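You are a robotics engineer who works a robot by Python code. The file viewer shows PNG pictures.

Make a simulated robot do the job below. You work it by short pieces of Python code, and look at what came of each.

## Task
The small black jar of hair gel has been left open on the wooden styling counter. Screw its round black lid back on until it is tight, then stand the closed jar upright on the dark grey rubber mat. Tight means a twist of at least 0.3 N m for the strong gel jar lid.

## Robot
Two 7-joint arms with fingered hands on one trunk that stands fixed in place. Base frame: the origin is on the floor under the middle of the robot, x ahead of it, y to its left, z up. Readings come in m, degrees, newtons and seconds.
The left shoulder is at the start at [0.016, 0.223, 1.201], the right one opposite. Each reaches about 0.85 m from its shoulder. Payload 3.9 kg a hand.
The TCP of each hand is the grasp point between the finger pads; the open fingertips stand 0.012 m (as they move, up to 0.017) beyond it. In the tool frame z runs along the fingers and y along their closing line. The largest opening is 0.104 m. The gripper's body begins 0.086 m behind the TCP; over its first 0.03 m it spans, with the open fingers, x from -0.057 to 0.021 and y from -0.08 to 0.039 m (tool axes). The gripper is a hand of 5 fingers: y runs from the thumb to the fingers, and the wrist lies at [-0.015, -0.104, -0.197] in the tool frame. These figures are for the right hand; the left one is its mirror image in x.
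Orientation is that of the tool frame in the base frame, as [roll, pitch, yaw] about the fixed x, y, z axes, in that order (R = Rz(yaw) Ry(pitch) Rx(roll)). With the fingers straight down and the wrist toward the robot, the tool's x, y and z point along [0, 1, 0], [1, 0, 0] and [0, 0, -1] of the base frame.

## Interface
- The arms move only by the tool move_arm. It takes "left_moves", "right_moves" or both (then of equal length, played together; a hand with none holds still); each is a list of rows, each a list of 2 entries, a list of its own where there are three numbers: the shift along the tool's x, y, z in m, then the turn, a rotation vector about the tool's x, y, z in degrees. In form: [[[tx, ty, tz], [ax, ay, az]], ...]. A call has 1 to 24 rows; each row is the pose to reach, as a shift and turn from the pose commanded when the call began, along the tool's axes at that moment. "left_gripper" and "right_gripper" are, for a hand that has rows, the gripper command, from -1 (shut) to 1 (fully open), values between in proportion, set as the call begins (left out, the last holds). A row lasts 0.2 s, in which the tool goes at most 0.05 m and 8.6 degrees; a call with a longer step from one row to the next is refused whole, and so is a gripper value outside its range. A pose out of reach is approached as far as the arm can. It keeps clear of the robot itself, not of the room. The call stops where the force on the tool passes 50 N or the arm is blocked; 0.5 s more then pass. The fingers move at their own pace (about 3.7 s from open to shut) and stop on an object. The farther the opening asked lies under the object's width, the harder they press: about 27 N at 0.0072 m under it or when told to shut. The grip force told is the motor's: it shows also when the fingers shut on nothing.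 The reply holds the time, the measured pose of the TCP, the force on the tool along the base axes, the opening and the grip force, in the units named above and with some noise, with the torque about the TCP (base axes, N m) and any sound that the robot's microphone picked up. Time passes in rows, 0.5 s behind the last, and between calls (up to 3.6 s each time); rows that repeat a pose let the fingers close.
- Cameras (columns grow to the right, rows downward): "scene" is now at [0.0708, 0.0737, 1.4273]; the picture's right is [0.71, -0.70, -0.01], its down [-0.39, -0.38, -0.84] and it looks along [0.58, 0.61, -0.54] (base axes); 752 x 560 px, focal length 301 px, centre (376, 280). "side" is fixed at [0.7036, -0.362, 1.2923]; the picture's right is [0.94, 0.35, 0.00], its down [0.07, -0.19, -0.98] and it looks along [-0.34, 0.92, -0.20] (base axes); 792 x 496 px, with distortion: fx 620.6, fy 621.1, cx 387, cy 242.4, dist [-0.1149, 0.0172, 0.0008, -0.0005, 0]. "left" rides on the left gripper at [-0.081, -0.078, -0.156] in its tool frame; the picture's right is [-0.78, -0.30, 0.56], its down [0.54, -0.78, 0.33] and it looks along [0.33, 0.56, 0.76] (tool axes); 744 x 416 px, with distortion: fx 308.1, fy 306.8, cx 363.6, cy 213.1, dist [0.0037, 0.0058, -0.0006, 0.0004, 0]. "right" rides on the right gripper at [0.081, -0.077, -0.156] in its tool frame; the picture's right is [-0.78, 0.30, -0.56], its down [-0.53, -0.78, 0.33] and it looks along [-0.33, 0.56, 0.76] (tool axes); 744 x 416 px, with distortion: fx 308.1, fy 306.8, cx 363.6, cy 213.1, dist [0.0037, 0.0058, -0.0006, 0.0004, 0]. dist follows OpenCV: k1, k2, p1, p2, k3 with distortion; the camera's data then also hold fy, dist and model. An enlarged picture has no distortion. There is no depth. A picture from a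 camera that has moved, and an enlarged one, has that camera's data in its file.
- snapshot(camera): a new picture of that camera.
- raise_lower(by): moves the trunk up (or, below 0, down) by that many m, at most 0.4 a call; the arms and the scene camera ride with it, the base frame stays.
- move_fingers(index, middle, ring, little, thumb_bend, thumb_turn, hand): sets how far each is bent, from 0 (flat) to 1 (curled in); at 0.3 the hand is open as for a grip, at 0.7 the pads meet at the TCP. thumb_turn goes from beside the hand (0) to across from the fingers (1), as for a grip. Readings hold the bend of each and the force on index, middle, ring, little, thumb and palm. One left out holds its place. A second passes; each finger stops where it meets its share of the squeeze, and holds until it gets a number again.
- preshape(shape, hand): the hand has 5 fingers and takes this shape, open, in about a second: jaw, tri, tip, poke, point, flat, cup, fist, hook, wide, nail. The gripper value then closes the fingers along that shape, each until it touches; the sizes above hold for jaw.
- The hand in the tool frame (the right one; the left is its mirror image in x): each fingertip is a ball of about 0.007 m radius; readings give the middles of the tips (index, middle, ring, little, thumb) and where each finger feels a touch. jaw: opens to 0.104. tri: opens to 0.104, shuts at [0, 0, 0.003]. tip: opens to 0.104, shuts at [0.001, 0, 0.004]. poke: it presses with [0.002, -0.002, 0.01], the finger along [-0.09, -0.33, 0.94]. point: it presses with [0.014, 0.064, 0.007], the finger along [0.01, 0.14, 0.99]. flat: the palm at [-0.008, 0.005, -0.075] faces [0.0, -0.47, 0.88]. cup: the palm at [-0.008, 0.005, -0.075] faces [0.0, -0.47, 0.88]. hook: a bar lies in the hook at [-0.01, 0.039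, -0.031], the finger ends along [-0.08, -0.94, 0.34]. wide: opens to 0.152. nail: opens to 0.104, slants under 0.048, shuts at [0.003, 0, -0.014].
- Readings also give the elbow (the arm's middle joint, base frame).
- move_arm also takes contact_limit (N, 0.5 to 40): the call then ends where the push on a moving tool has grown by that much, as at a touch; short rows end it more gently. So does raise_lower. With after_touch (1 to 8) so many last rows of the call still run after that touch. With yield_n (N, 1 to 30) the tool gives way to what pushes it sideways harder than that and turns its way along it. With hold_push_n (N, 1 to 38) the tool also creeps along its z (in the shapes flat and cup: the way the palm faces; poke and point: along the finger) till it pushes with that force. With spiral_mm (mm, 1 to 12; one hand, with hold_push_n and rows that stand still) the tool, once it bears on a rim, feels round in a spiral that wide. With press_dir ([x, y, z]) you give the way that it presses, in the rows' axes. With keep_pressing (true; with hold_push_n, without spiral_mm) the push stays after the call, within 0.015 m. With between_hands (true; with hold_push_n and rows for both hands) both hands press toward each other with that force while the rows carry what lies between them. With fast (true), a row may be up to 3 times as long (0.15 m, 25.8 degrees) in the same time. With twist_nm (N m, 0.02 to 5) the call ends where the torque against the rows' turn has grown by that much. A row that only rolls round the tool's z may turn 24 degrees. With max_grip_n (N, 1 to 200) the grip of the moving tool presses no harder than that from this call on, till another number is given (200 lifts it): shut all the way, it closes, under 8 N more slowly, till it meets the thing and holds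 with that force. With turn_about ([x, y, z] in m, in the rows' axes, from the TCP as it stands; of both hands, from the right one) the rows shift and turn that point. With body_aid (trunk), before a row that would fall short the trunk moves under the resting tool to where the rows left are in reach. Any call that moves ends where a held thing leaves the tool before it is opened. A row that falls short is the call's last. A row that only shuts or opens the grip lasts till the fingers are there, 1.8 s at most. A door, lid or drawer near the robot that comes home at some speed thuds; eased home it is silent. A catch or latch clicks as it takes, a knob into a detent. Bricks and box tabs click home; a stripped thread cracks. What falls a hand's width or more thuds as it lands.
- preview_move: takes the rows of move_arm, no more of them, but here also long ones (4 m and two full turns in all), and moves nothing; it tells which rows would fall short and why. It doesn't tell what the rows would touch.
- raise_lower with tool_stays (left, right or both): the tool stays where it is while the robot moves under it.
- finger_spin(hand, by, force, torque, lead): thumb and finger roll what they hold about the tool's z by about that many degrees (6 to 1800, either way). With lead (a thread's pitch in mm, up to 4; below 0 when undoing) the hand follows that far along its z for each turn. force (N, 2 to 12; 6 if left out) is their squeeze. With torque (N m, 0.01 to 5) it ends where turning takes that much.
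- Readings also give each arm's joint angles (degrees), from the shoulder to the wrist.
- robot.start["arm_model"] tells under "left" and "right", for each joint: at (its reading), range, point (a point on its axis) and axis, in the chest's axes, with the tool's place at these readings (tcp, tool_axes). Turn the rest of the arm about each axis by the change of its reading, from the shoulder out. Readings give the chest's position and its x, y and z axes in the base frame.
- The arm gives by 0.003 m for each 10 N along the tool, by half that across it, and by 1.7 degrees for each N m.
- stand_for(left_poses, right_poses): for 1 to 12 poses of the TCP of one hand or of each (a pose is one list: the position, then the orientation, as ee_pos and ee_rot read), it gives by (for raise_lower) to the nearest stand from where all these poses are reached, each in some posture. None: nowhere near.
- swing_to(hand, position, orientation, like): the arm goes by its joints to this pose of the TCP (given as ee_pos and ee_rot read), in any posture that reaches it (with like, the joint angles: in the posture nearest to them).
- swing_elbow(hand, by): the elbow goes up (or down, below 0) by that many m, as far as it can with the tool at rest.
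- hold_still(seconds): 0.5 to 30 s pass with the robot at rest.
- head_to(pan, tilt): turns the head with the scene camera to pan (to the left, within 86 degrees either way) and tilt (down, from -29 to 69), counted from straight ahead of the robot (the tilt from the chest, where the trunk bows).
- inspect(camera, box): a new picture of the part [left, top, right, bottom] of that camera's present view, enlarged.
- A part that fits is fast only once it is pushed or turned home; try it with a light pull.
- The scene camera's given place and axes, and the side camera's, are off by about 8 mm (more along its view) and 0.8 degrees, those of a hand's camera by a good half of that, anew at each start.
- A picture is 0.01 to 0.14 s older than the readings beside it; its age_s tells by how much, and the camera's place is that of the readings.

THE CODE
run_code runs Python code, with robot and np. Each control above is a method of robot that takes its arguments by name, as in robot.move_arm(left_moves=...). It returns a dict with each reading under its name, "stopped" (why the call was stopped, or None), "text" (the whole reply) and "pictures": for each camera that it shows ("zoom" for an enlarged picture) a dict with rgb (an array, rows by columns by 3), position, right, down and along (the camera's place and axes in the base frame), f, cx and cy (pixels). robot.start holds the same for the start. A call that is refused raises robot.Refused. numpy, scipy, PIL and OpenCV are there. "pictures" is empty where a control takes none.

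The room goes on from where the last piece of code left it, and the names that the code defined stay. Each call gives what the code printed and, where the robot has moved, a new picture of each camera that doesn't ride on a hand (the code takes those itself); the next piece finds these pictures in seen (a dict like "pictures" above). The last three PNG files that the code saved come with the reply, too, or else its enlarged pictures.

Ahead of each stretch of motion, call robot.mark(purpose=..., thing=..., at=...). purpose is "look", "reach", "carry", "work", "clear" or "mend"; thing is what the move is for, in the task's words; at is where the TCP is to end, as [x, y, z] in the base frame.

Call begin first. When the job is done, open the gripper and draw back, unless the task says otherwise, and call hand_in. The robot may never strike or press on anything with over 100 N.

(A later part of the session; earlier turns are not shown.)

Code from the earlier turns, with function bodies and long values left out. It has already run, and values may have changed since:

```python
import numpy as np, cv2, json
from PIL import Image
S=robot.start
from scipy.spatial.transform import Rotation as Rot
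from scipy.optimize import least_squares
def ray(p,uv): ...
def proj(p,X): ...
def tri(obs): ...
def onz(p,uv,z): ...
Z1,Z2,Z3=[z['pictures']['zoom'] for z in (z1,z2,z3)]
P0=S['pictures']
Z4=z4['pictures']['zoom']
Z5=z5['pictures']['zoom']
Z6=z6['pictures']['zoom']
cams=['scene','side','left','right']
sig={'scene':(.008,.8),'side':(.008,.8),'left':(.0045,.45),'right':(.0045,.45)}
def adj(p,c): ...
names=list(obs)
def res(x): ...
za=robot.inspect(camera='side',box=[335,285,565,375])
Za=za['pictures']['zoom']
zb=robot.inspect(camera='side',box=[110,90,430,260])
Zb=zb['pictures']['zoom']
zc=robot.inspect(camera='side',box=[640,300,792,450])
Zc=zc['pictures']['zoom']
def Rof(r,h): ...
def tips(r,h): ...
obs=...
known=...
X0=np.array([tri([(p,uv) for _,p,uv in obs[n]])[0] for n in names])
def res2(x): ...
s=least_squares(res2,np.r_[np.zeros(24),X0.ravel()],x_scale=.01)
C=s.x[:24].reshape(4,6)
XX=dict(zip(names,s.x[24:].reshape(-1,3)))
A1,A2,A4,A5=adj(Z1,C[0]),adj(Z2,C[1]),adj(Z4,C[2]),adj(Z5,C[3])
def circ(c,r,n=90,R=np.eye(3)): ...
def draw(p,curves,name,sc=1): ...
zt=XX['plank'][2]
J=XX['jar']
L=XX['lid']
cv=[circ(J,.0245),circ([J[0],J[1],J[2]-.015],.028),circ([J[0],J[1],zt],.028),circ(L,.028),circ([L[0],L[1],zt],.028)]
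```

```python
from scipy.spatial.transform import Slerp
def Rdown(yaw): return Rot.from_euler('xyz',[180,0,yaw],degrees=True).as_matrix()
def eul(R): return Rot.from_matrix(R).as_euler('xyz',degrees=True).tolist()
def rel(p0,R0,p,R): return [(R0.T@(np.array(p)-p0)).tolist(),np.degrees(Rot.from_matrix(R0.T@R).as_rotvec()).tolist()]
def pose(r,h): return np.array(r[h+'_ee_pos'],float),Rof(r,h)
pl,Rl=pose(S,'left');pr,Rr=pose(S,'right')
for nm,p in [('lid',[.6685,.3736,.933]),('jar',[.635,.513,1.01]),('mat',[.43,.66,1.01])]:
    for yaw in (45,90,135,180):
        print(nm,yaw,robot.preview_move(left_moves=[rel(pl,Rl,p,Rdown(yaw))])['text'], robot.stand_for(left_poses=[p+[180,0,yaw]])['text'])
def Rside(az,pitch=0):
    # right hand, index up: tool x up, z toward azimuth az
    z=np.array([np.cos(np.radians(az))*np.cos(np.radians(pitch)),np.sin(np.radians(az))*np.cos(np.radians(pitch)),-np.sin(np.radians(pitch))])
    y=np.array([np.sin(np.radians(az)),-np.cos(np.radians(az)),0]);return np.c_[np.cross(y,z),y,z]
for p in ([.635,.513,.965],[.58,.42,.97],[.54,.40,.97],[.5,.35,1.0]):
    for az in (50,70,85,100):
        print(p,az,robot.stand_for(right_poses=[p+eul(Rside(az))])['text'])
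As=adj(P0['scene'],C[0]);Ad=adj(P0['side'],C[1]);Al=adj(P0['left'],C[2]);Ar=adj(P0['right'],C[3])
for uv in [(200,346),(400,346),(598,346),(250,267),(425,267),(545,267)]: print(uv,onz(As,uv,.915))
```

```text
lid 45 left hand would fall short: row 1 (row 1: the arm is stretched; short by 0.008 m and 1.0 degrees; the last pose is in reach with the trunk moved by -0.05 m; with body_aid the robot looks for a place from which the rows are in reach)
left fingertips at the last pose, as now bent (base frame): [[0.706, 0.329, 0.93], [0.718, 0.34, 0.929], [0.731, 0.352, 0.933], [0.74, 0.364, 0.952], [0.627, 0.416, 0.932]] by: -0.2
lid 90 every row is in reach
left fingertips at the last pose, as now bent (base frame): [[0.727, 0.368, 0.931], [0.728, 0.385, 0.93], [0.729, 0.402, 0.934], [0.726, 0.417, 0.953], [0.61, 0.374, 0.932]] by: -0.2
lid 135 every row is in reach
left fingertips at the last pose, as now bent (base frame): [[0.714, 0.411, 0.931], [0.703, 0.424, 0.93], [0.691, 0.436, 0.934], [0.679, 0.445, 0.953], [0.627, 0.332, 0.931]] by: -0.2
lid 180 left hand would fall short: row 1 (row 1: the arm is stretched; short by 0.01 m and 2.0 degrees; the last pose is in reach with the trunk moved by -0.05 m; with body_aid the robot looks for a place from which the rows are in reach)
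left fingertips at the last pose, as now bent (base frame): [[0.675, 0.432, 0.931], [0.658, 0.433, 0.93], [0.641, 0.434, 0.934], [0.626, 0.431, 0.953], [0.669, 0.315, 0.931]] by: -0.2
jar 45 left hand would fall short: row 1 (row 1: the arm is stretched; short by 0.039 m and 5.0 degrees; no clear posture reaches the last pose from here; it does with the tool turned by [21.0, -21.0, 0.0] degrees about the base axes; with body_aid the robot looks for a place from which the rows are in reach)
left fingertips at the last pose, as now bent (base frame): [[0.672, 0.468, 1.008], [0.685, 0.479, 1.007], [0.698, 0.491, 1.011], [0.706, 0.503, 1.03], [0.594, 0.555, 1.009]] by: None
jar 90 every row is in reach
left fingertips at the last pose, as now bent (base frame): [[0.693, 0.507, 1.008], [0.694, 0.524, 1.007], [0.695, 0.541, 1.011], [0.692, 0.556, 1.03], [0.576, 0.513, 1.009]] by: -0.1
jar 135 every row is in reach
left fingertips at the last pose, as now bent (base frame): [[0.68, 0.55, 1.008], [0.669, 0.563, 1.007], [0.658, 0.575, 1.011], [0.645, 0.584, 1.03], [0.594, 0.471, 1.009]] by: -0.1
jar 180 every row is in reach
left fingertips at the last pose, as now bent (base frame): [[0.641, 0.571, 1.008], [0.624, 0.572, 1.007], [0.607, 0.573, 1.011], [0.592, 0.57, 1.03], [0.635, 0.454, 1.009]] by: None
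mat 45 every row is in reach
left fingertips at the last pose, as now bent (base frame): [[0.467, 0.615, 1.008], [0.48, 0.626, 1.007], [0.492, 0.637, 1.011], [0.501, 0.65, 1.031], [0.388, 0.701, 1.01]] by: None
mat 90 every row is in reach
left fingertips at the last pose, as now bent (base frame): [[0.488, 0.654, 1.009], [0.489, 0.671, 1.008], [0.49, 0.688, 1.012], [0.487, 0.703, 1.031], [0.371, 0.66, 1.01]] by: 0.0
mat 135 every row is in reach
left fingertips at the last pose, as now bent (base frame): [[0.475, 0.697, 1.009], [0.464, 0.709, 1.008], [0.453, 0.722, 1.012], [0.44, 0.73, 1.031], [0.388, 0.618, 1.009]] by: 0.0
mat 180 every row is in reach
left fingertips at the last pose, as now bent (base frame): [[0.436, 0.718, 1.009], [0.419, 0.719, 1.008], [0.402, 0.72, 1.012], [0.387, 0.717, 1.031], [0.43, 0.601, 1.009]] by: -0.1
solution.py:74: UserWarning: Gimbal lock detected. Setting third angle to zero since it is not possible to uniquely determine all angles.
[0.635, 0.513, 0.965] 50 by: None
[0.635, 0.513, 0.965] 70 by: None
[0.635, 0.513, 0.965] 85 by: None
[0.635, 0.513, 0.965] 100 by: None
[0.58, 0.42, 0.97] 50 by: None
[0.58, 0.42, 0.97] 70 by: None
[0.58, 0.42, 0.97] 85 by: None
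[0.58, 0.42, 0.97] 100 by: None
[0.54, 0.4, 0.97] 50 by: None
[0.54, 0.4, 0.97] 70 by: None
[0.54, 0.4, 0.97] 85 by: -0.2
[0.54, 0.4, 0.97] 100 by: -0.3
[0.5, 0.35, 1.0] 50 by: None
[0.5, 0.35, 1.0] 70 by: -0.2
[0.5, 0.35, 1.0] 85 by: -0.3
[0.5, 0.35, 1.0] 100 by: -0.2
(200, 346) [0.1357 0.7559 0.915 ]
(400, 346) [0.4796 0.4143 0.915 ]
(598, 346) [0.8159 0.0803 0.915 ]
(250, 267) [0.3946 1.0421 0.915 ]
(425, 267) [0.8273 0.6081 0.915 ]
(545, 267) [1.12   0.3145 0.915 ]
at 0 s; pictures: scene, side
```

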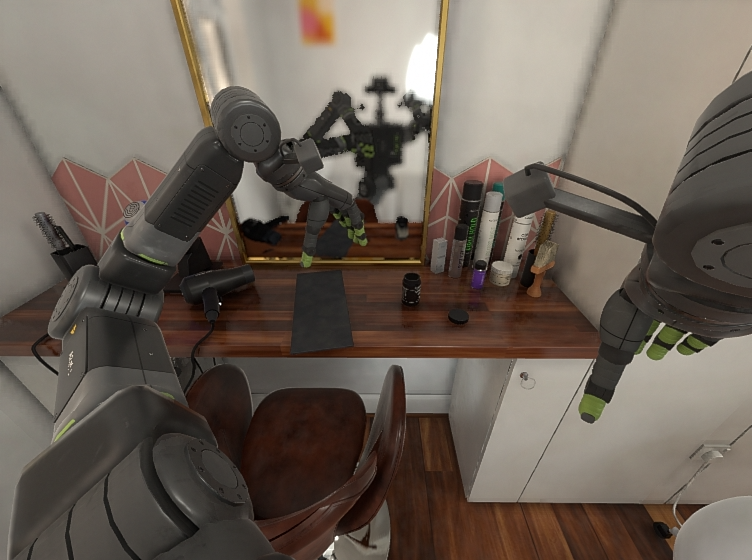

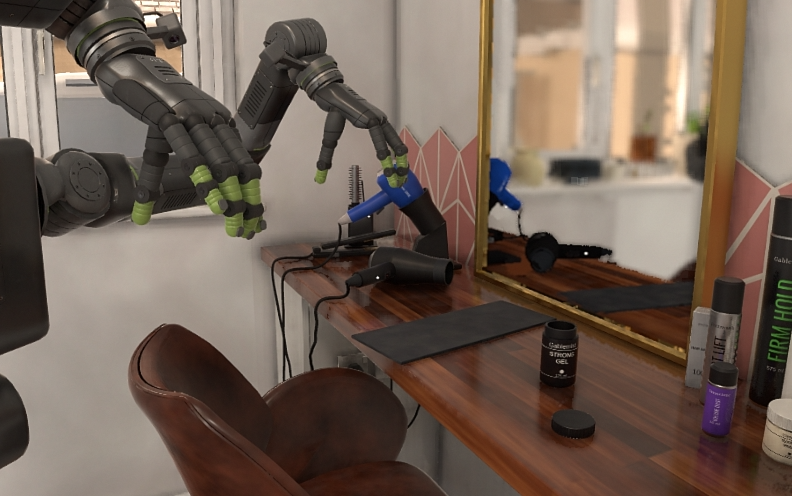

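```python
import warnings;warnings.filterwarnings('ignore')
from scipy.interpolate import CubicSpline
def bez(P,t):
    P=[np.array(p,float) for p in P]
    while len(P)>1:P=[(1-t)*a+t*b for a,b in zip(P[:-1],P[1:])]
    return P[0]
def ease(n,a=.25):
    t=(np.arange(n*20)+.5)/(n*20);v=np.minimum(1,np.minimum(t,1-t)/a);s=np.cumsum(v)/v.sum();return s[19::20]
def path(ctrl,R0,R1,n,rot=(0,1)):
    tt=np.linspace(0,1,200);pp=np.array([bez(ctrl,t) for t in tt]);d=np.r_[0,np.cumsum(np.linalg.norm(np.diff(pp,axis=0),axis=1))]
    sl=Slerp([0,1],Rot.from_matrix([R0,R1]));out=[]
    for s in ease(n):
        t=np.interp(s*d[-1],d,tt) if d[-1]>1e-6 else s
        out.append((bez(ctrl,t),sl(np.clip((s-rot[0])/(rot[1]-rot[0]),0,1)).as_matrix()))
    return out
def rows(p0,R0,ps): return [rel(p0,R0,p,R) for p,R in ps]
def steps(p0,R0,ps):
    a=[(p0,R0)]+ps
    return max(np.linalg.norm(x[0]-y[0]) for x,y in zip(a,a[1:])),max(np.degrees(Rot.from_matrix(x[1].T@y[1]).magnitude()) for x,y in zip(a,a[1:]))
for yaw in (60,65,70,75,80,175,185,190,195):
    print(yaw,robot.preview_move(left_moves=[rel(pl,Rl,[.635,.513,1.012],Rdown(120)),rel(pl,Rl,[.635,.513,1.012],Rdown(yaw))])['text'].split('\n')[0][:130])
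for p in ([.5,.30,1.06],[.52,.36,1.04],[.54,.38,1.04],[.55,.40,1.04]):
  for az in (80,95):
    print(p,az,robot.preview_move(right_moves=[rel(pr,Rr,np.array(p)-[0,.1,0],Rside(az)),rel(pr,Rr,p,Rside(az))])['text'].split('\n')[0][:150])
for uv in [(300,520),(330,500),(370,455)]:
    print(tri([(As,uv),(Ad,(150,335))]))
print('armrest',tri([(As,(396,372)),(Ad,(330,368))]),tri([(As,(230,366)),(Ad,(330,368))]))
for nm,uv in [('dust',(648,210)),('root',(500,135))]:print(nm,onz(A1,uv,.915))
```

```text
60 left hand would fall short: row 2 (row 2: the arm is stretched; short by 0.001 m and 6.0 degrees; the last pose is in reach with t
65 every row is in reach
70 every row is in reach
75 every row is in reach
80 every row is in reach
175 every row is in reach
185 left hand would fall short: row 2 (row 2: the arm is stretched; short by 0.001 m and 5.0 degrees; the last pose is in reach with t
190 left hand would fall short: row 2 (row 2: the arm is stretched; short by 0.002 m and 9.0 degrees; the last pose is in reach with t
195 left hand would fall short: row 2 (row 2: joint 4 at its end (1 is at the shoulder); short by 0.002 m and 14.0 degrees; no clear p
[0.5, 0.3, 1.06] 80 right hand would fall short: row 1, 2 (row 1: joint 5 at its end (1 is at the shoulder); short by 0.063 m and 23.0 degrees; another posture of the arm
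[0.5, 0.3, 1.06] 95 every row is in reach
[0.52, 0.36, 1.04] 80 right hand would fall short: row 1, 2 (row 1: joint 5 at its end (1 is at the shoulder); short by 0.085 m and 25.0 degrees; another posture of the arm
[0.52, 0.36, 1.04] 95 every row is in reach
[0.54, 0.38, 1.04] 80 right hand would fall short: row 1, 2 (row 1: joint 5 at its end (1 is at the shoulder); short by 0.089 m and 24.0 degrees; the last pose is in reach 
[0.54, 0.38, 1.04] 95 right hand would fall short: row 2 (row 2: the arm would meet the robot's body; short by 0.014 m and 0.0 degrees; the last pose is in reach with the t
[0.55, 0.4, 1.04] 80 right hand would fall short: row 1, 2 (row 1: joint 5 at its end (1 is at the shoulder); short by 0.093 m and 24.0 degrees; the last pose is in reach 
[0.55, 0.4, 1.04] 95 right hand would fall short: row 2 (row 2: the arm would meet the robot's body; short by 0.036 m and 0.0 degrees; the last pose is in reach with the t
(array([0.1143, 0.2546, 1.0027]), [0.0072, 0.0072])
(array([0.1446, 0.2333, 1.0181]), [0.0009, 0.0009])
(array([0.1919, 0.2088, 1.0457]), [0.0213, 0.0213])
armrest (array([0.3653, 0.3248, 0.9775]), [0.0083, 0.0083]) (array([0.1691, 0.7402, 0.7962]), [0.0233, 0.0233])
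dust [0.8437 0.4178 0.915 ]
root [0.8527 0.5046 0.915 ]
at 0 s; pictures: scene, side
```

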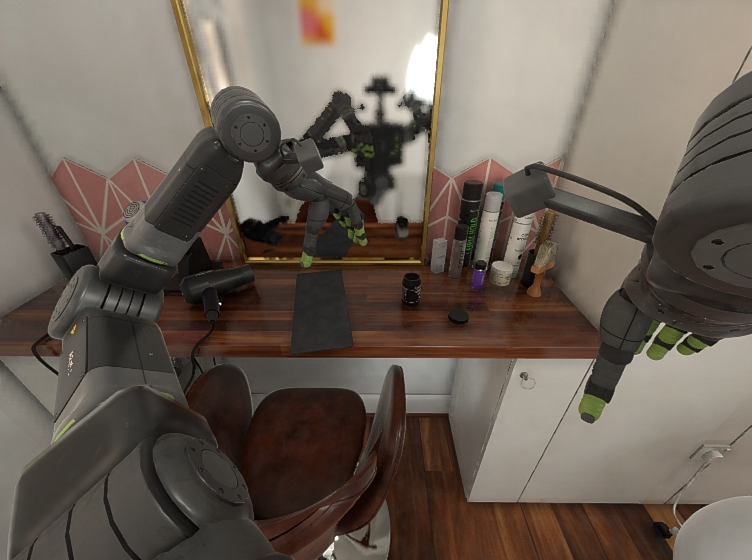

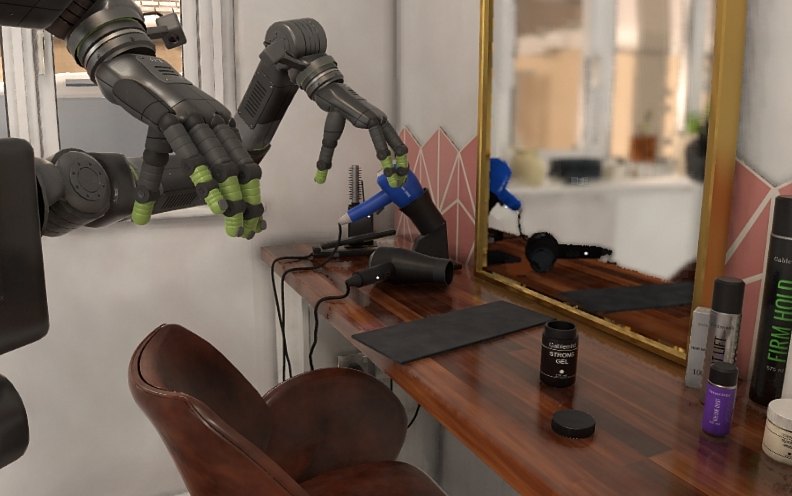

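```python
cmd={'left':pose(S,'left'),'right':pose(S,'right')}
def gv(w): return 2*w/.104-1
def show(r,hs=('left',)):
    print('stopped:',r['stopped'],'t',r['clock'])
    for l in r['text'].split('\n'):
        if any(l.startswith(h+'_') for h in hs) or not l.startswith(('left_','right_','clock','chest axes','head')): print('  ',l)
def go(left=None,right=None,**kw):
    a={}
    for h,ps in(('left',left),('right',right)):
        if ps is not None: a[h+'_moves']=rows(*cmd[h],ps)
    r=robot.move_arm(**a,**kw)
    for h,ps in(('left',left),('right',right)):
        if ps is not None: cmd[h]=pose(r,h) if (r['stopped'] or 'hold_push_n' in kw) else (np.array(ps[-1][0],float),ps[-1][1])
    global last;last=r
    return r
def zoom_at(cam,X,w):
    p=robot.snapshot(camera=cam)['pictures'][cam];u,v=proj(p,X)[0];H,W=p['rgb'].shape[:2];h=w*H/W
    l=int(np.clip(u-w/2,0,W-w));t=int(np.clip(v-h/2,0,H-h))
    return robot.inspect(camera=cam,box=[l,t,l+int(w),t+int(h)])['pictures']['zoom']
tgt=np.array([L[0],L[1],.975])
ps=path([pl,[.62,.39,1.16],[L[0],L[1],1.08],tgt],Rl,Rdown(130),14);print(steps(pl,Rl,ps))
pv=robot.preview_move(left_moves=rows(pl,Rl,ps))['text'];print(pv)
assert pv.startswith('every row')
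robot.mark(purpose='reach',thing='round black lid',at=[float(L[0]),float(L[1]),.933])
r=robot.preshape(shape='tri',hand='left');show(r)
r=go(left=ps,left_gripper=gv(.072));show(r)
r1=r
B1=zoom_at('left',[L[0],L[1],.94],260);B2=zoom_at('side',[L[0],L[1],.95],160);B3=zoom_at('scene',[L[0],L[1],.95],100)
```

```text
(np.float64(0.04274082607339331), np.float64(3.8190931641426964))
every row is in reach
left fingertips at the last pose, as now bent (base frame): [[0.717, 0.407, 0.973], [0.707, 0.42, 0.972], [0.697, 0.434, 0.976], [0.685, 0.443, 0.995], [0.624, 0.336, 0.973]]
stopped: None t 0.9
   left_ee_pos: [0.3438, 0.456, 1.2062]
   left_ee_rot: [-180.0, 0.2, 89.9]
   left_contact_force: [0.6, -0.4, 0.2]
   left_moment: [0.02, 0.0, 0.01]
   left_finger_gap: 0.102
   left_grip_force: 0.0
   left_shape: tri
   left_bend: [0.31, 0.3, 0.92, 0.92, 0.3, 0.97]
   left_finger forces: [0.1, 0.1, 0.0, 0.0, 0.0, 0.0]
   left_fingertips: [[-0.0084, 0.0585, 0.003], [0.0095, 0.0589, 0.004], [0.0249, -0.008, -0.0502], [0.0358, -0.0099, -0.0556], [-0.0004, -0.0588, 0.0016]]
   left_joint angles: [22.5, 85.9, 24.2, 111.2, 89.3, -99.2, 19.7]
   left_elbow: [0.0421, 0.5502, 1.1943]
   trunk travel left (down, up): [-0.315, 0.076]
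   chest position: [-0.0233, 0.0029, 1.2009]
stopped: None t 5.5
   left_ee_pos: [0.6687, 0.3733, 0.9764]
   left_ee_rot: [180.0, -0.1, 130.0]
   left_contact_force: [0.4, 0.6, 0.6]
   left_moment: [0.01, 0.0, 0.0]
   left_finger_gap: 0.0751
   left_grip_force: 0.1
   left_shape: tri
   left_bend: [0.42, 0.42, 0.95, 0.96, 0.41, 0.99]
   left_finger forces: [0.0, 0.0, 0.1, 0.0, 0.0, 0.0]
   left_fingertips: [[-0.0092, 0.0428, 0.0041], [0.0089, 0.0429, 0.0036], [0.0252, -0.0066, -0.0548], [0.0368, -0.0084, -0.0607], [0.0002, -0.044, 0.005]]
   left_joint angles: [69.0, 30.6, -45.2, 58.4, 25.4, -83.3, 52.8]
   left_elbow: [0.29, 0.3759, 1.1063]
   left joints allow a turn about the tool's z of: [80.0, -40.0]
   trunk travel left (down, up): [-0.315, 0.076]
   chest position: [-0.0216, 0.001, 1.2021]
at 5 s; pictures: scene, side, 091_zoom.png, 093_zoom.png, 095_zoom.png
```

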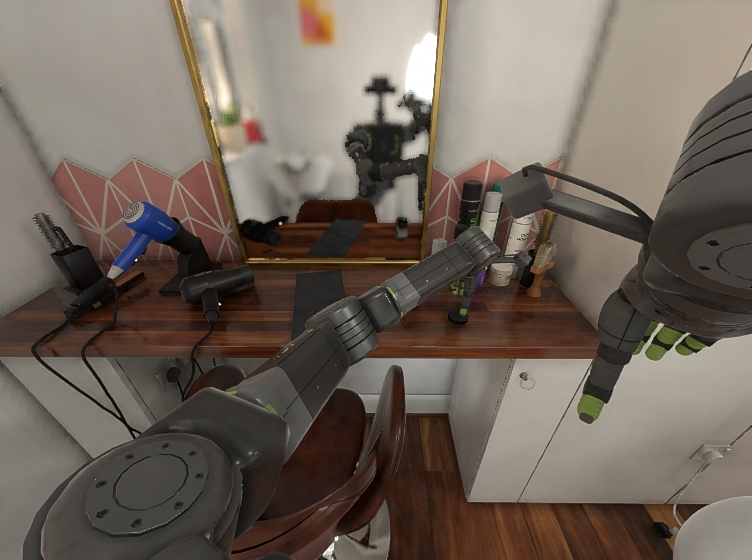

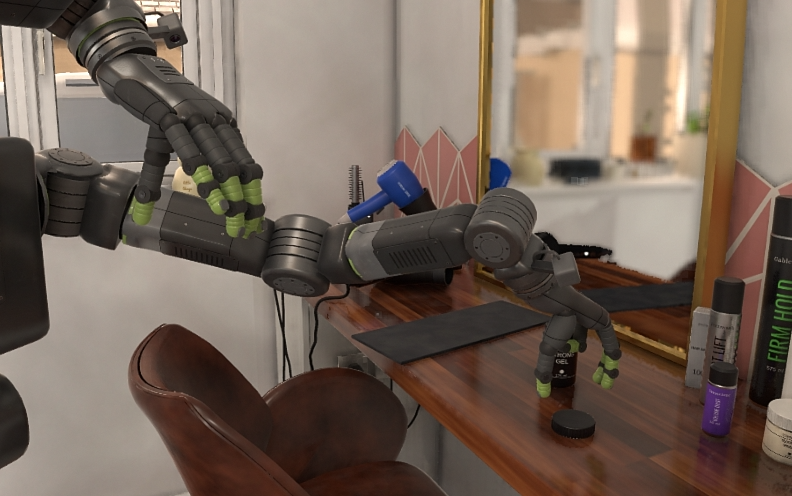

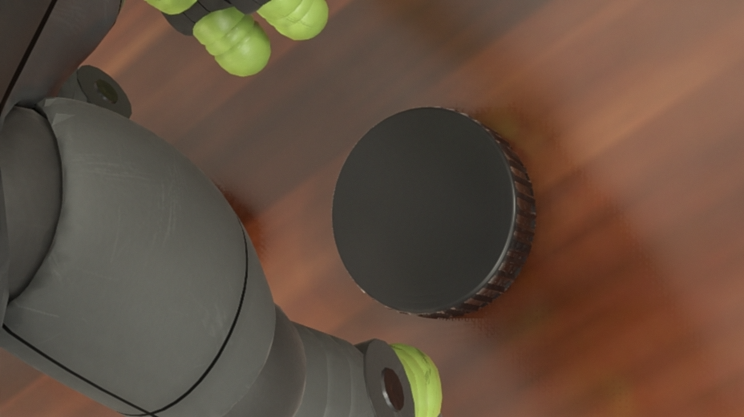

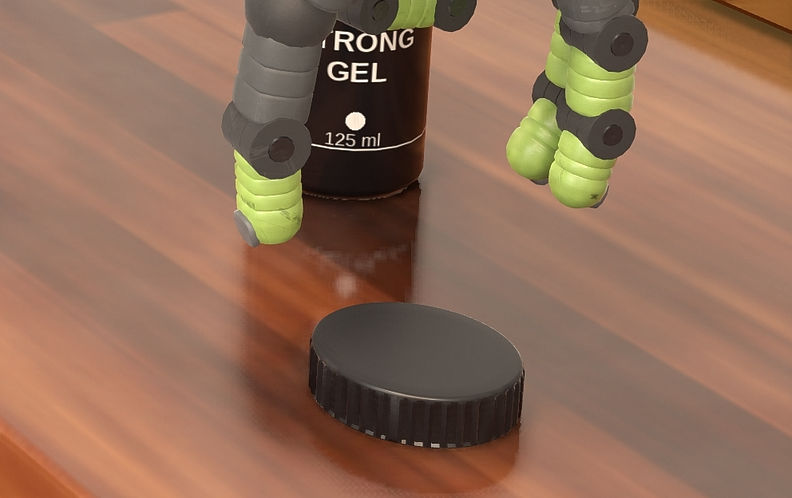

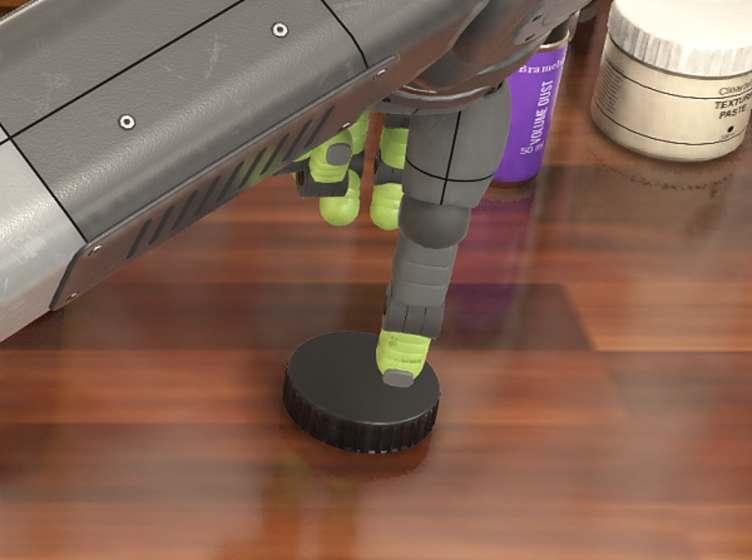

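```python
T1=tips(r1,'left')
def adjl(p,c):
    q=dict(p);M=np.c_[p['right'],p['down'],p['along']];M2=M@Rot.from_rotvec(c[3:]).as_matrix()
    q['position']=p['position']+M@c[:3];q['right'],q['down'],q['along']=M2.T;return q
for nm,p,i in(('left',B1,2),('side',B2,1),('scene',B3,0)): print(nm,proj(p if i==2 else adj(p,C[i]),np.r_[T1[[0,1,4]],[L]]).round(0).tolist())
obs['lid']=obs['lid'][:4]+[('left',B1,(425,210)),('side',B2,(417,351)),('scene',B3,(363,378))]
known=known[:4]+[('side',B2,(269,213),T1[4],2.5),('side',B2,(579,178),T1[0],2.5),('side',B2,(535,152),T1[1],2.5),
 ('scene',B3,(402,361),T1[4],2.5),('scene',B3,(390,210),T1[0],2),('scene',B3,(339,206),T1[1],2),('left',B1,(242,48),T1[1],2.5),('left',B1,(300,12),T1[0],2.5)]
def res3(x):
    C=x[:24].reshape(4,6);X=x[24:].reshape(-1,3);r=[]
    for i,c in enumerate(cams): r+=list(C[i,:3]/sig[c][0]*1.5)+list(np.degrees(C[i,3:])/sig[c][1]*1.5)
    for n,Xn in zip(names,X):
        for c,p,uv in obs[n]: r+=list((proj(adjl(p,C[cams.index(c)]),Xn)[0]-uv)/1.5)
    zs=[X[names.index(n)][2] for n in('matFR','matFL','matNR','matNL')]
    r+=list((np.array(zs)-np.mean(zs))/.0005)
    r+=[(X[names.index(n)][2]-np.mean(zs)+.004)/.001 for n in('box','box2','plank')]
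    for c,p,uv,Xk,sg in known: r+=list((proj(adjl(p,C[cams.index(c)]),Xk)[0]-uv)/sg)
    return np.array(r)
s=least_squares(res3,np.r_[np.zeros(24),s.x[24:]],x_scale=.01)
CL=s.x[:24].reshape(4,6);XX=dict(zip(names,s.x[24:].reshape(-1,3)))
print(s.cost,s.fun[-24:]);print(CL[:,:3],np.degrees(CL[:,3:]))
for n in names:print(n,XX[n],[(c,(proj(adjl(p,CL[cams.index(c)]),XX[n])[0]-uv).round(1).tolist()) for c,p,uv in obs[n]])
```

```text
left [[280.0, 10.0], [222.0, 49.0], [377.0, 393.0], [400.0, 219.0]]
side [[589.0, 180.0], [544.0, 151.0], [280.0, 217.0], [417.0, 351.0]]
scene [[390.0, 206.0], [340.0, 202.0], [398.0, 356.0], [362.0, 378.0]]
14.463073036339138 [-0.0656  0.3224 -0.3835 -0.5467  0.1928 -0.491   0.0941 -0.1298  0.4033  0.5313 -0.1575  0.0317 -0.4756 -1.288  -1.4259 -0.6677  0.0609 -0.3659
  0.1256 -0.2887  0.8125  0.8237  0.9736 -0.2617]
[[-0.0022 -0.0087 -0.005 ]
 [-0.0018 -0.0013 -0.0013]
 [-0.0047  0.0017  0.0004]
 [-0.0011 -0.0015 -0.0002]] [[ 0.4658  0.3053 -0.4345]
 [ 0.2689 -0.2781 -0.0578]
 [ 0.5072 -0.1956  0.1401]
 [ 0.2245 -0.1427 -0.0659]]
jar [0.6373 0.5149 0.9998] [('scene', [-0.7, -0.1]), ('side', [-0.2, 0.5]), ('left', [-0.2, -0.8])]
lid [0.6712 0.3746 0.926 ] [('scene', [0.7, 0.7]), ('side', [0.3, -0.1]), ('left', [0.0, -0.7]), ('right', [0.4, 0.2]), ('left', [-2.0, 0.3]), ('side', [0.0, 0.6]), ('scene', [-0.1, 0.2])]
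matFR [0.607  0.7966 0.9185] [('scene', [-0.6, -0.3]), ('side', [0.1, 1.3])]
matFL [0.4852 0.881  0.9183] [('scene', [0.2, -0.1]), ('side', [-0.2, -0.4])]
matNR [0.4008 0.4938 0.9182] [('scene', [0.0, -0.6]), ('side', [-0.3, -0.2]), ('left', [0.2, -0.2])]
matNL [0.2781 0.5772 0.9184] [('scene', [0.2, 0.9]), ('side', [0.5, -0.5]), ('left', [-0.2, 0.2])]
box [0.8189 0.5565 0.9142] [('scene', [0.3, -0.1]), ('left', [0.4, 0.5]), ('side', [0.2, -0.5])]
box2 [0.8274 0.5848 0.9144] [('scene', [0.1, 0.3]), ('left', [-0.3, -0.0])]
plank [0.7594 0.3301 0.9144] [('scene', [0.9, 0.5]), ('right', [-0.6, -0.3])]
at 5 s; pictures: none, as the robot has not moved
```

```python
L=XX['lid'].copy();J=XX['jar'].copy()
R=Rdown(130);c=L[:2]+ (R@[0,.0005,0])[:2]
zs=[.96,.945,.935,.931,.929,.928,.927,.926,.925,.924,.9235,.9245]
ps=[(np.array([c[0],c[1],z]),R) for z in zs]
r=go(left=ps,contact_limit=2.5,after_touch=1,left_gripper=gv(.064));show(r)
B1=zoom_at('left',L,260);B2=zoom_at('side',L,130)
```

```text
stopped: None t 9.0
   left_ee_pos: [0.671, 0.3752, 0.9252]
   left_ee_rot: [179.9, -0.1, 130.0]
   left_contact_force: [0.4, -0.2, 1.4]
   left_moment: [0.03, -0.01, 0.02]
   left_finger_gap: 0.0633
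   left_grip_force: 0.0
   left_shape: tri
   left_bend: [0.46, 0.45, 0.95, 0.96, 0.46, 0.99]
   left_finger forces: [0.0, 1.1, 0.0, 0.1, 0.1, 0.1]
   left_fingertips: [[-0.0091, 0.0394, 0.0047], [0.0093, 0.0399, 0.0035], [0.0252, -0.0066, -0.0548], [0.0363, -0.0076, -0.0623], [0.0002, -0.0407, 0.0024]]
   left_touch: [-, [0.0122, 0.0393, 0.0117], -, -, -]
   left_joint angles: [64.9, 29.5, -45.4, 55.3, 23.6, -77.3, 54.1]
   left_elbow: [0.2853, 0.3731, 1.0841]
   left joints allow a turn about the tool's z of: [70.0, -40.0]
   trunk travel left (down, up): [-0.315, 0.076]
   chest position: [-0.0218, 0.0009, 1.2022]
at 9 s; pictures: scene, side, 099_zoom.png, 101_zoom.png
```

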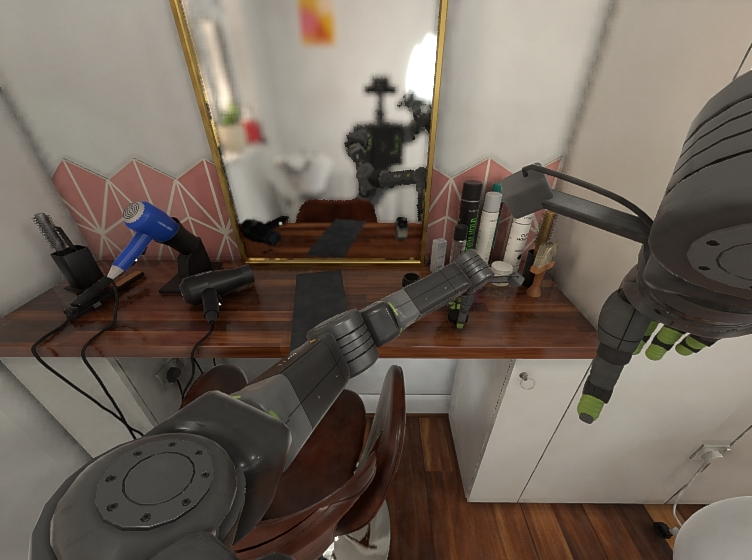

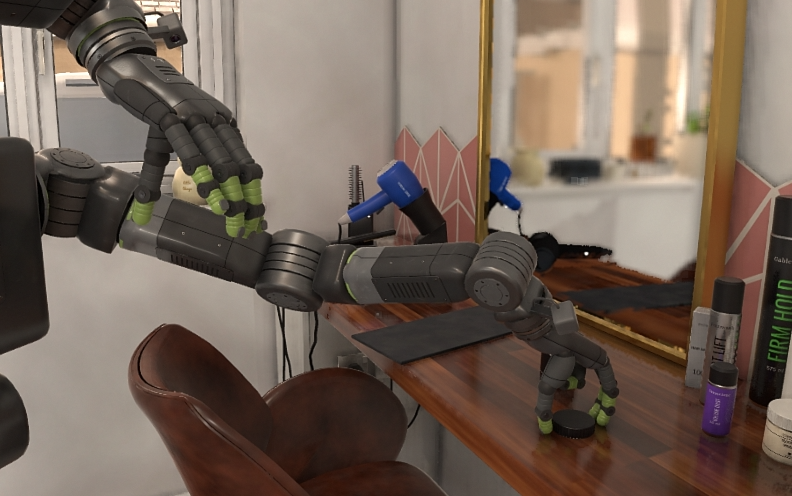

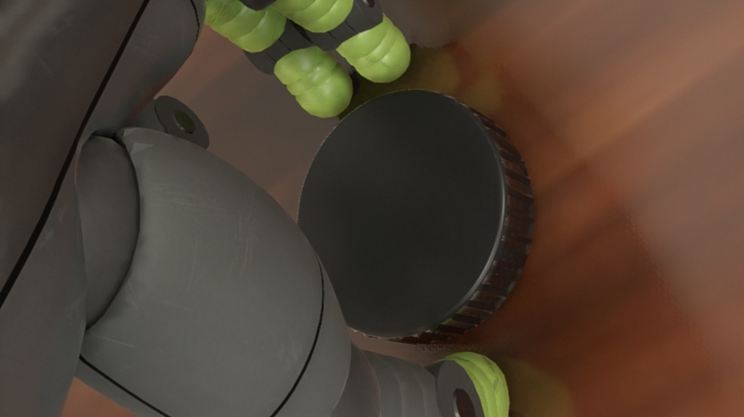

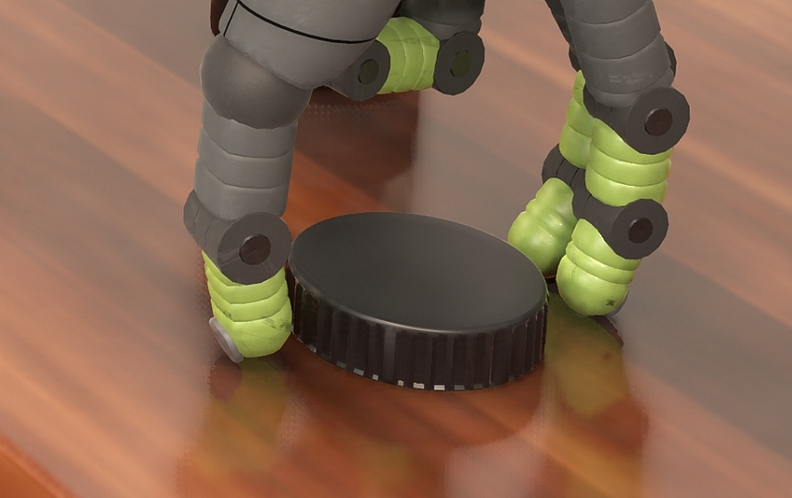

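```python
p,R=cmd['left']
r=go(left=[(p+[0,0,.0004],R)]*3,left_gripper=-1,max_grip_n=18);show(r)
r2=r
B1=zoom_at('left',L,260);B2=zoom_at('side',L,130)
```

```text
stopped: None t 10.9
   left_ee_pos: [0.6714, 0.3754, 0.9255]
   left_ee_rot: [180.0, -0.1, 130.0]
   left_contact_force: [0.9, -0.5, 0.2]
   left_mean force: [-0.2, -0.1, -0.04]
   left_moment: [0.01, 0.01, -0.03]
   left_finger_gap: 0.0432
   left_grip_force: 18.0
   left_shape: tri
   left_bend: [0.53, 0.54, 1.0, 1.0, 0.55, 1.0]
   left_finger forces: [9.1, 7.7, 0.0, 0.0, 17.0, 0.0]
   left_fingertips: [[-0.0095, 0.0296, 0.004], [0.0087, 0.0277, 0.0039], [0.0242, -0.0077, -0.0619], [0.0366, -0.0084, -0.0687], [-0.0003, -0.0323, 0.0035]]
   left_touch: [[-0.009, 0.0252, 0.0027], [0.0067, 0.0241, 0.0033], -, -, [-0.001, -0.0272, 0.002]]
   left_joint angles: [65.0, 29.5, -45.4, 55.1, 23.7, -77.3, 54.0]
   left_elbow: [0.2842, 0.3716, 1.0871]
   left joints allow a turn about the tool's z of: [70.0, -40.0]
   trunk travel left (down, up): [-0.315, 0.076]
   chest position: [-0.0216, 0.001, 1.2021]
at 11 s; pictures: scene, side, 105_zoom.png, 107_zoom.png
```

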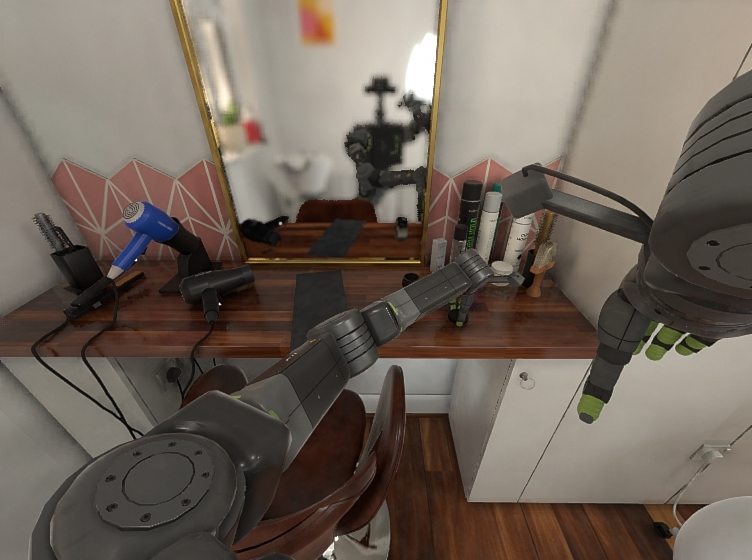

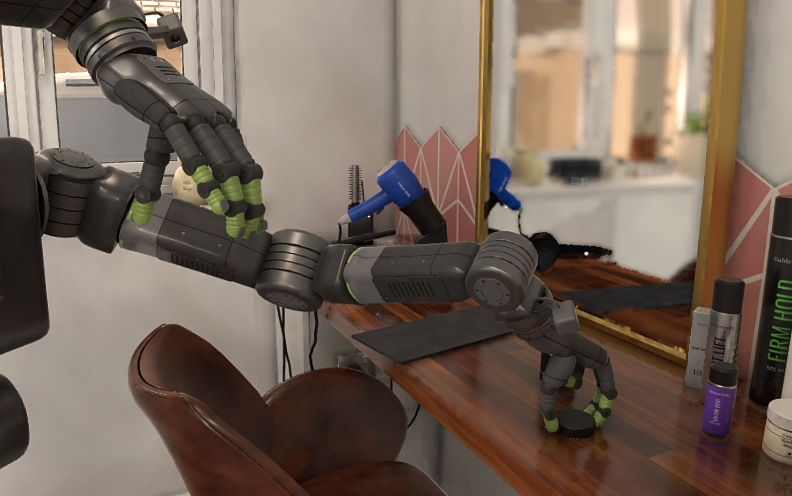

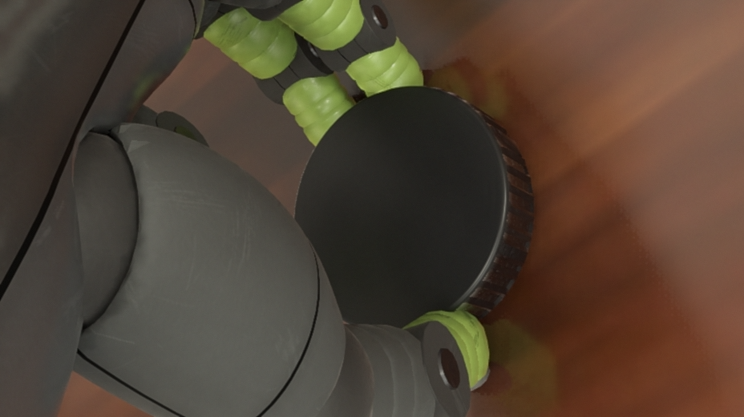

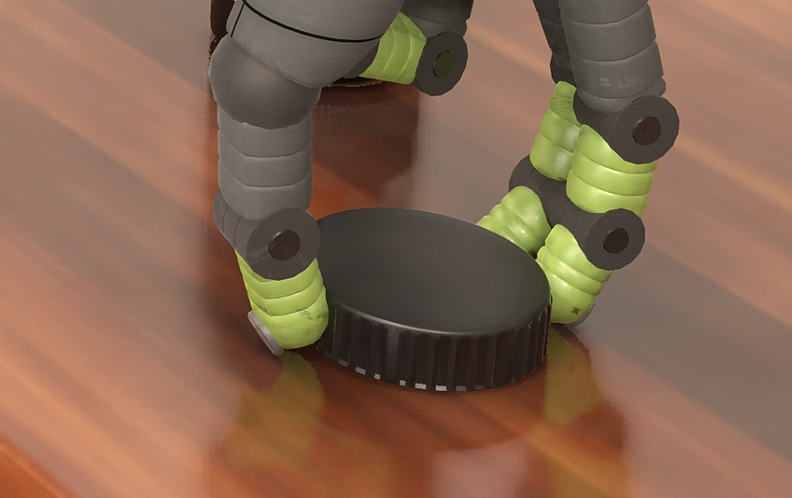

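```python
off=np.array([-.0015,-.0005,0])
p,R=cmd['left'];R1=Rdown(168)
tgt=np.array([J[0],J[1],1.021])-R1@off
ps=path([p,[p[0],p[1],1.05],[.645,.48,1.08],tgt],R,R1,12);print(steps(p,R,ps))
for q,_ in ps: print(q,round(np.linalg.norm(q[:2]-J[:2]),3))
pv=robot.preview_move(left_moves=rows(p,R,ps))['text'];print(pv)
assert pv.startswith('every row')
robot.mark(purpose='carry',thing='round black lid',at=[float(tgt[0]),float(tgt[1]),1.004])
r=go(left=ps);show(r);r3=r
D1=zoom_at('left',J+[0,0,.005],260);D2=zoom_at('side',J,130);D3=zoom_at('scene',J,100)
```

```text
(np.float64(0.026180961976069898), np.float64(4.222222222222232))
[0.6715 0.375  0.9293] 0.144
[0.6714 0.3756 0.9424] 0.143
[0.6706 0.3787 0.964 ] 0.14
[0.6687 0.3863 0.989 ] 0.132
[0.6656 0.3985 1.0119] 0.12
[0.6612 0.4157 1.0311] 0.102
[0.6558 0.4374 1.0445] 0.08
[0.6495 0.4621 1.0501] 0.054
[0.6432 0.487  1.0458] 0.029
[0.6387 0.5049 1.0344] 0.01
[0.6365 0.5134 1.0246] 0.002
[0.6359 0.5157 1.021 ] 0.002
every row is in reach
left fingertips at the last pose, as now bent (base frame): [[0.652, 0.542, 1.018], [0.633, 0.545, 1.018], [0.611, 0.513, 1.084], [0.599, 0.515, 1.09], [0.63, 0.486, 1.019]]
stopped: None t 14.0
   left_ee_pos: [0.6372, 0.5177, 1.0235]
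   left_ee_rot: [179.7, 0.0, 168.2]
   left_contact_force: [0.9, -0.4, -0.6]
   left_moment: [0.0, 0.0, 0.02]
   left_finger_gap: 0.0432
   left_grip_force: 18.9
   left_shape: tri
   left_bend: [0.53, 0.54, 1.0, 1.0, 0.55, 1.0]
   left_finger forces: [9.1, 7.7, 0.0, 0.0, 16.9, 0.0]
   left_fingertips: [[-0.0095, 0.0296, 0.004], [0.0087, 0.0277, 0.0039], [0.0251, -0.0044, -0.0655], [0.0375, -0.0058, -0.0717], [-0.0003, -0.0323, 0.0035]]
   left_touch: [[-0.0091, 0.025, 0.0026], [0.0066, 0.0247, 0.0028], -, -, [-0.0004, -0.0278, 0.0021]]
   left_joint angles: [80.7, 30.5, -44.1, 35.0, 15.0, -91.4, 69.1]
   left_elbow: [0.3028, 0.3753, 1.1626]
   left joints allow a turn about the tool's z of: [100.0, -10.0]
   trunk travel left (down, up): [-0.315, 0.076]
   chest position: [-0.0208, 0.0029, 1.2004]
at 14 s; pictures: scene, side, 112_zoom.png, 114_zoom.png, 116_zoom.png
```

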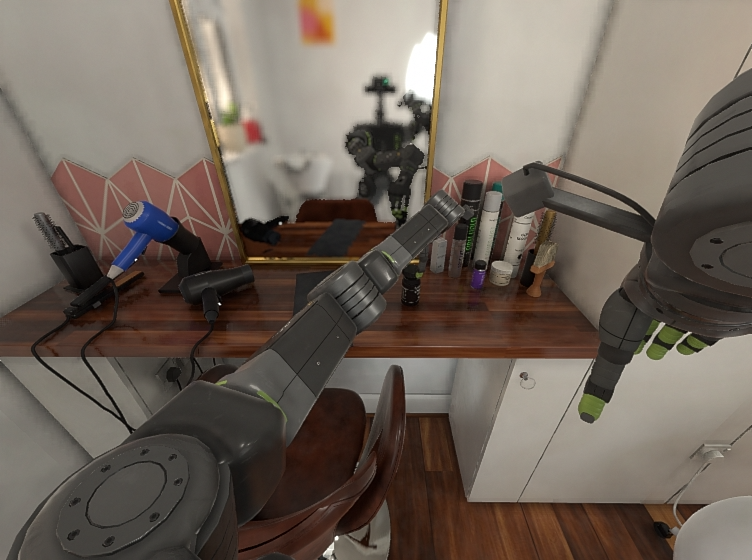

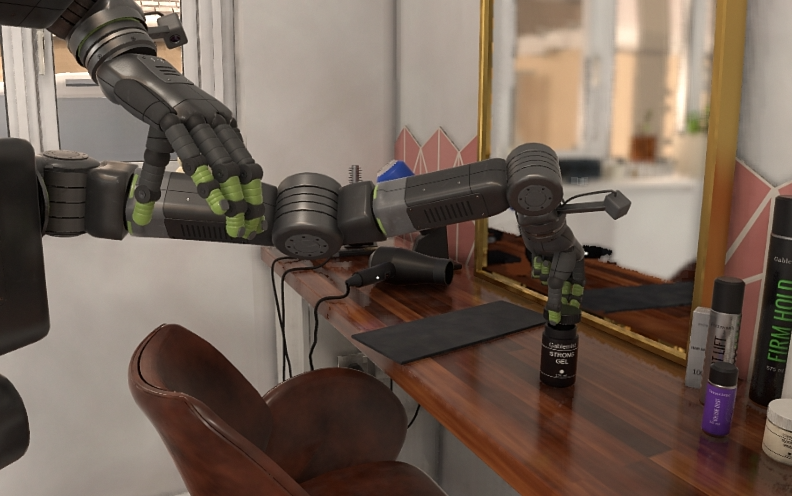

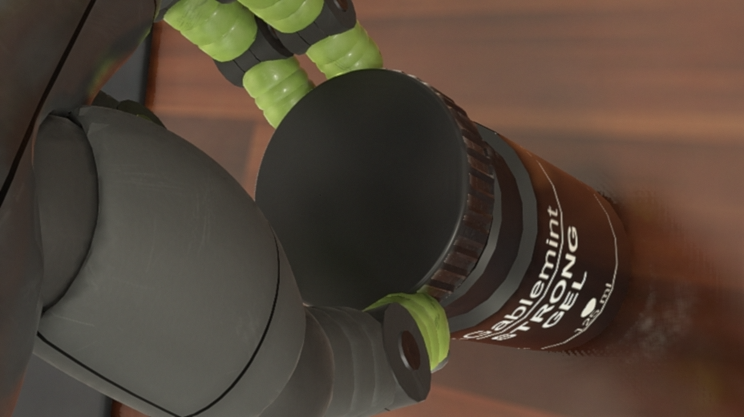

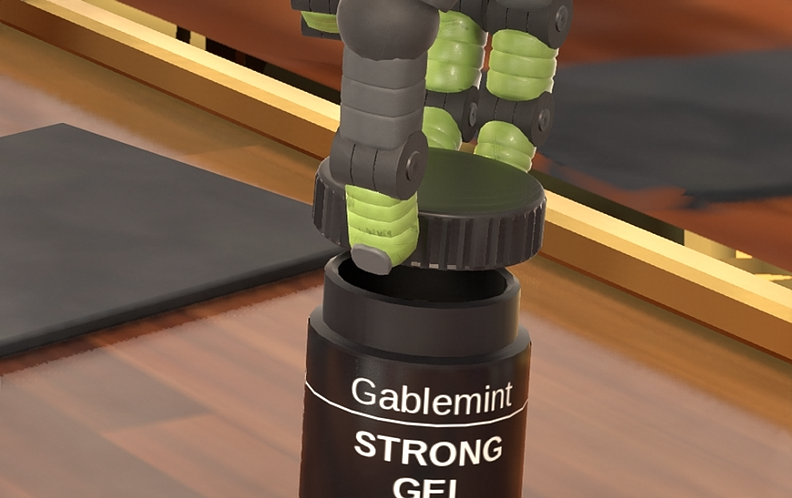

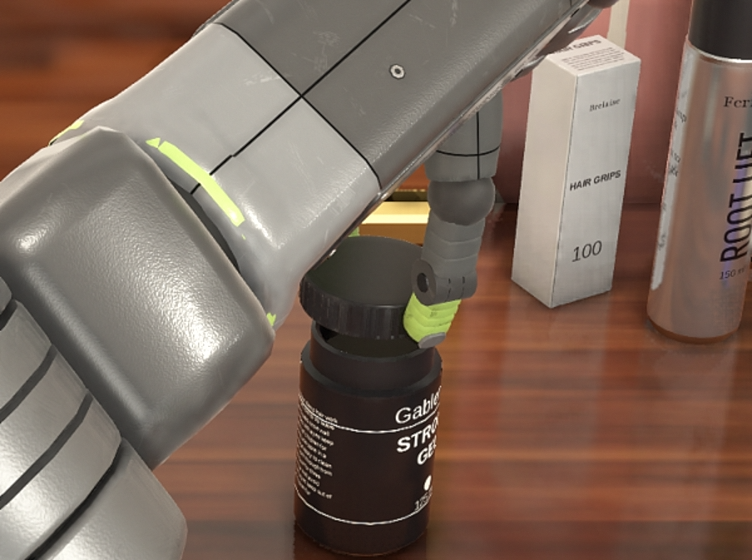

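```python
sn=robot.snapshot(camera='side');print(sn.keys(),sn['text'][:300])
D1=zoom_at('left',J+[0,0,.005],260);D2=zoom_at('side',J,130);D3=zoom_at('scene',J,100)
p,R=pose(r3,'left');lc=p+R@off
cv=[circ(J,.0228),circ([J[0],J[1],J[2]-.0145],.0262),circ([J[0],J[1],.914],.0262),circ(lc+[0,0,.001],.0267),circ(lc-[0,0,.0115],.0267)]
def crop(name,box):Image.open(name).crop(box).save(name)
draw(adjl(D1,CL[2]),cv,'a.png',2);draw(adjl(D2,CL[1]),cv,'b.png',3);draw(adjl(D3,CL[0]),cv,'c.png',3)
crop('b.png',(800,350,1800,1250));crop('c.png',(750,650,1500,1680))
print(lc,J,D1['position']-R@[-.081,-.078,-.156])
```

```text
dict_keys(['stopped', 'text', 'taken', 'pictures']) taken
[0.6386 0.5169 1.0235] [0.6373 0.5149 0.9998] [0.6382 0.5179 1.0223]
at 14 s; pictures: a.png, b.png, c.png
```

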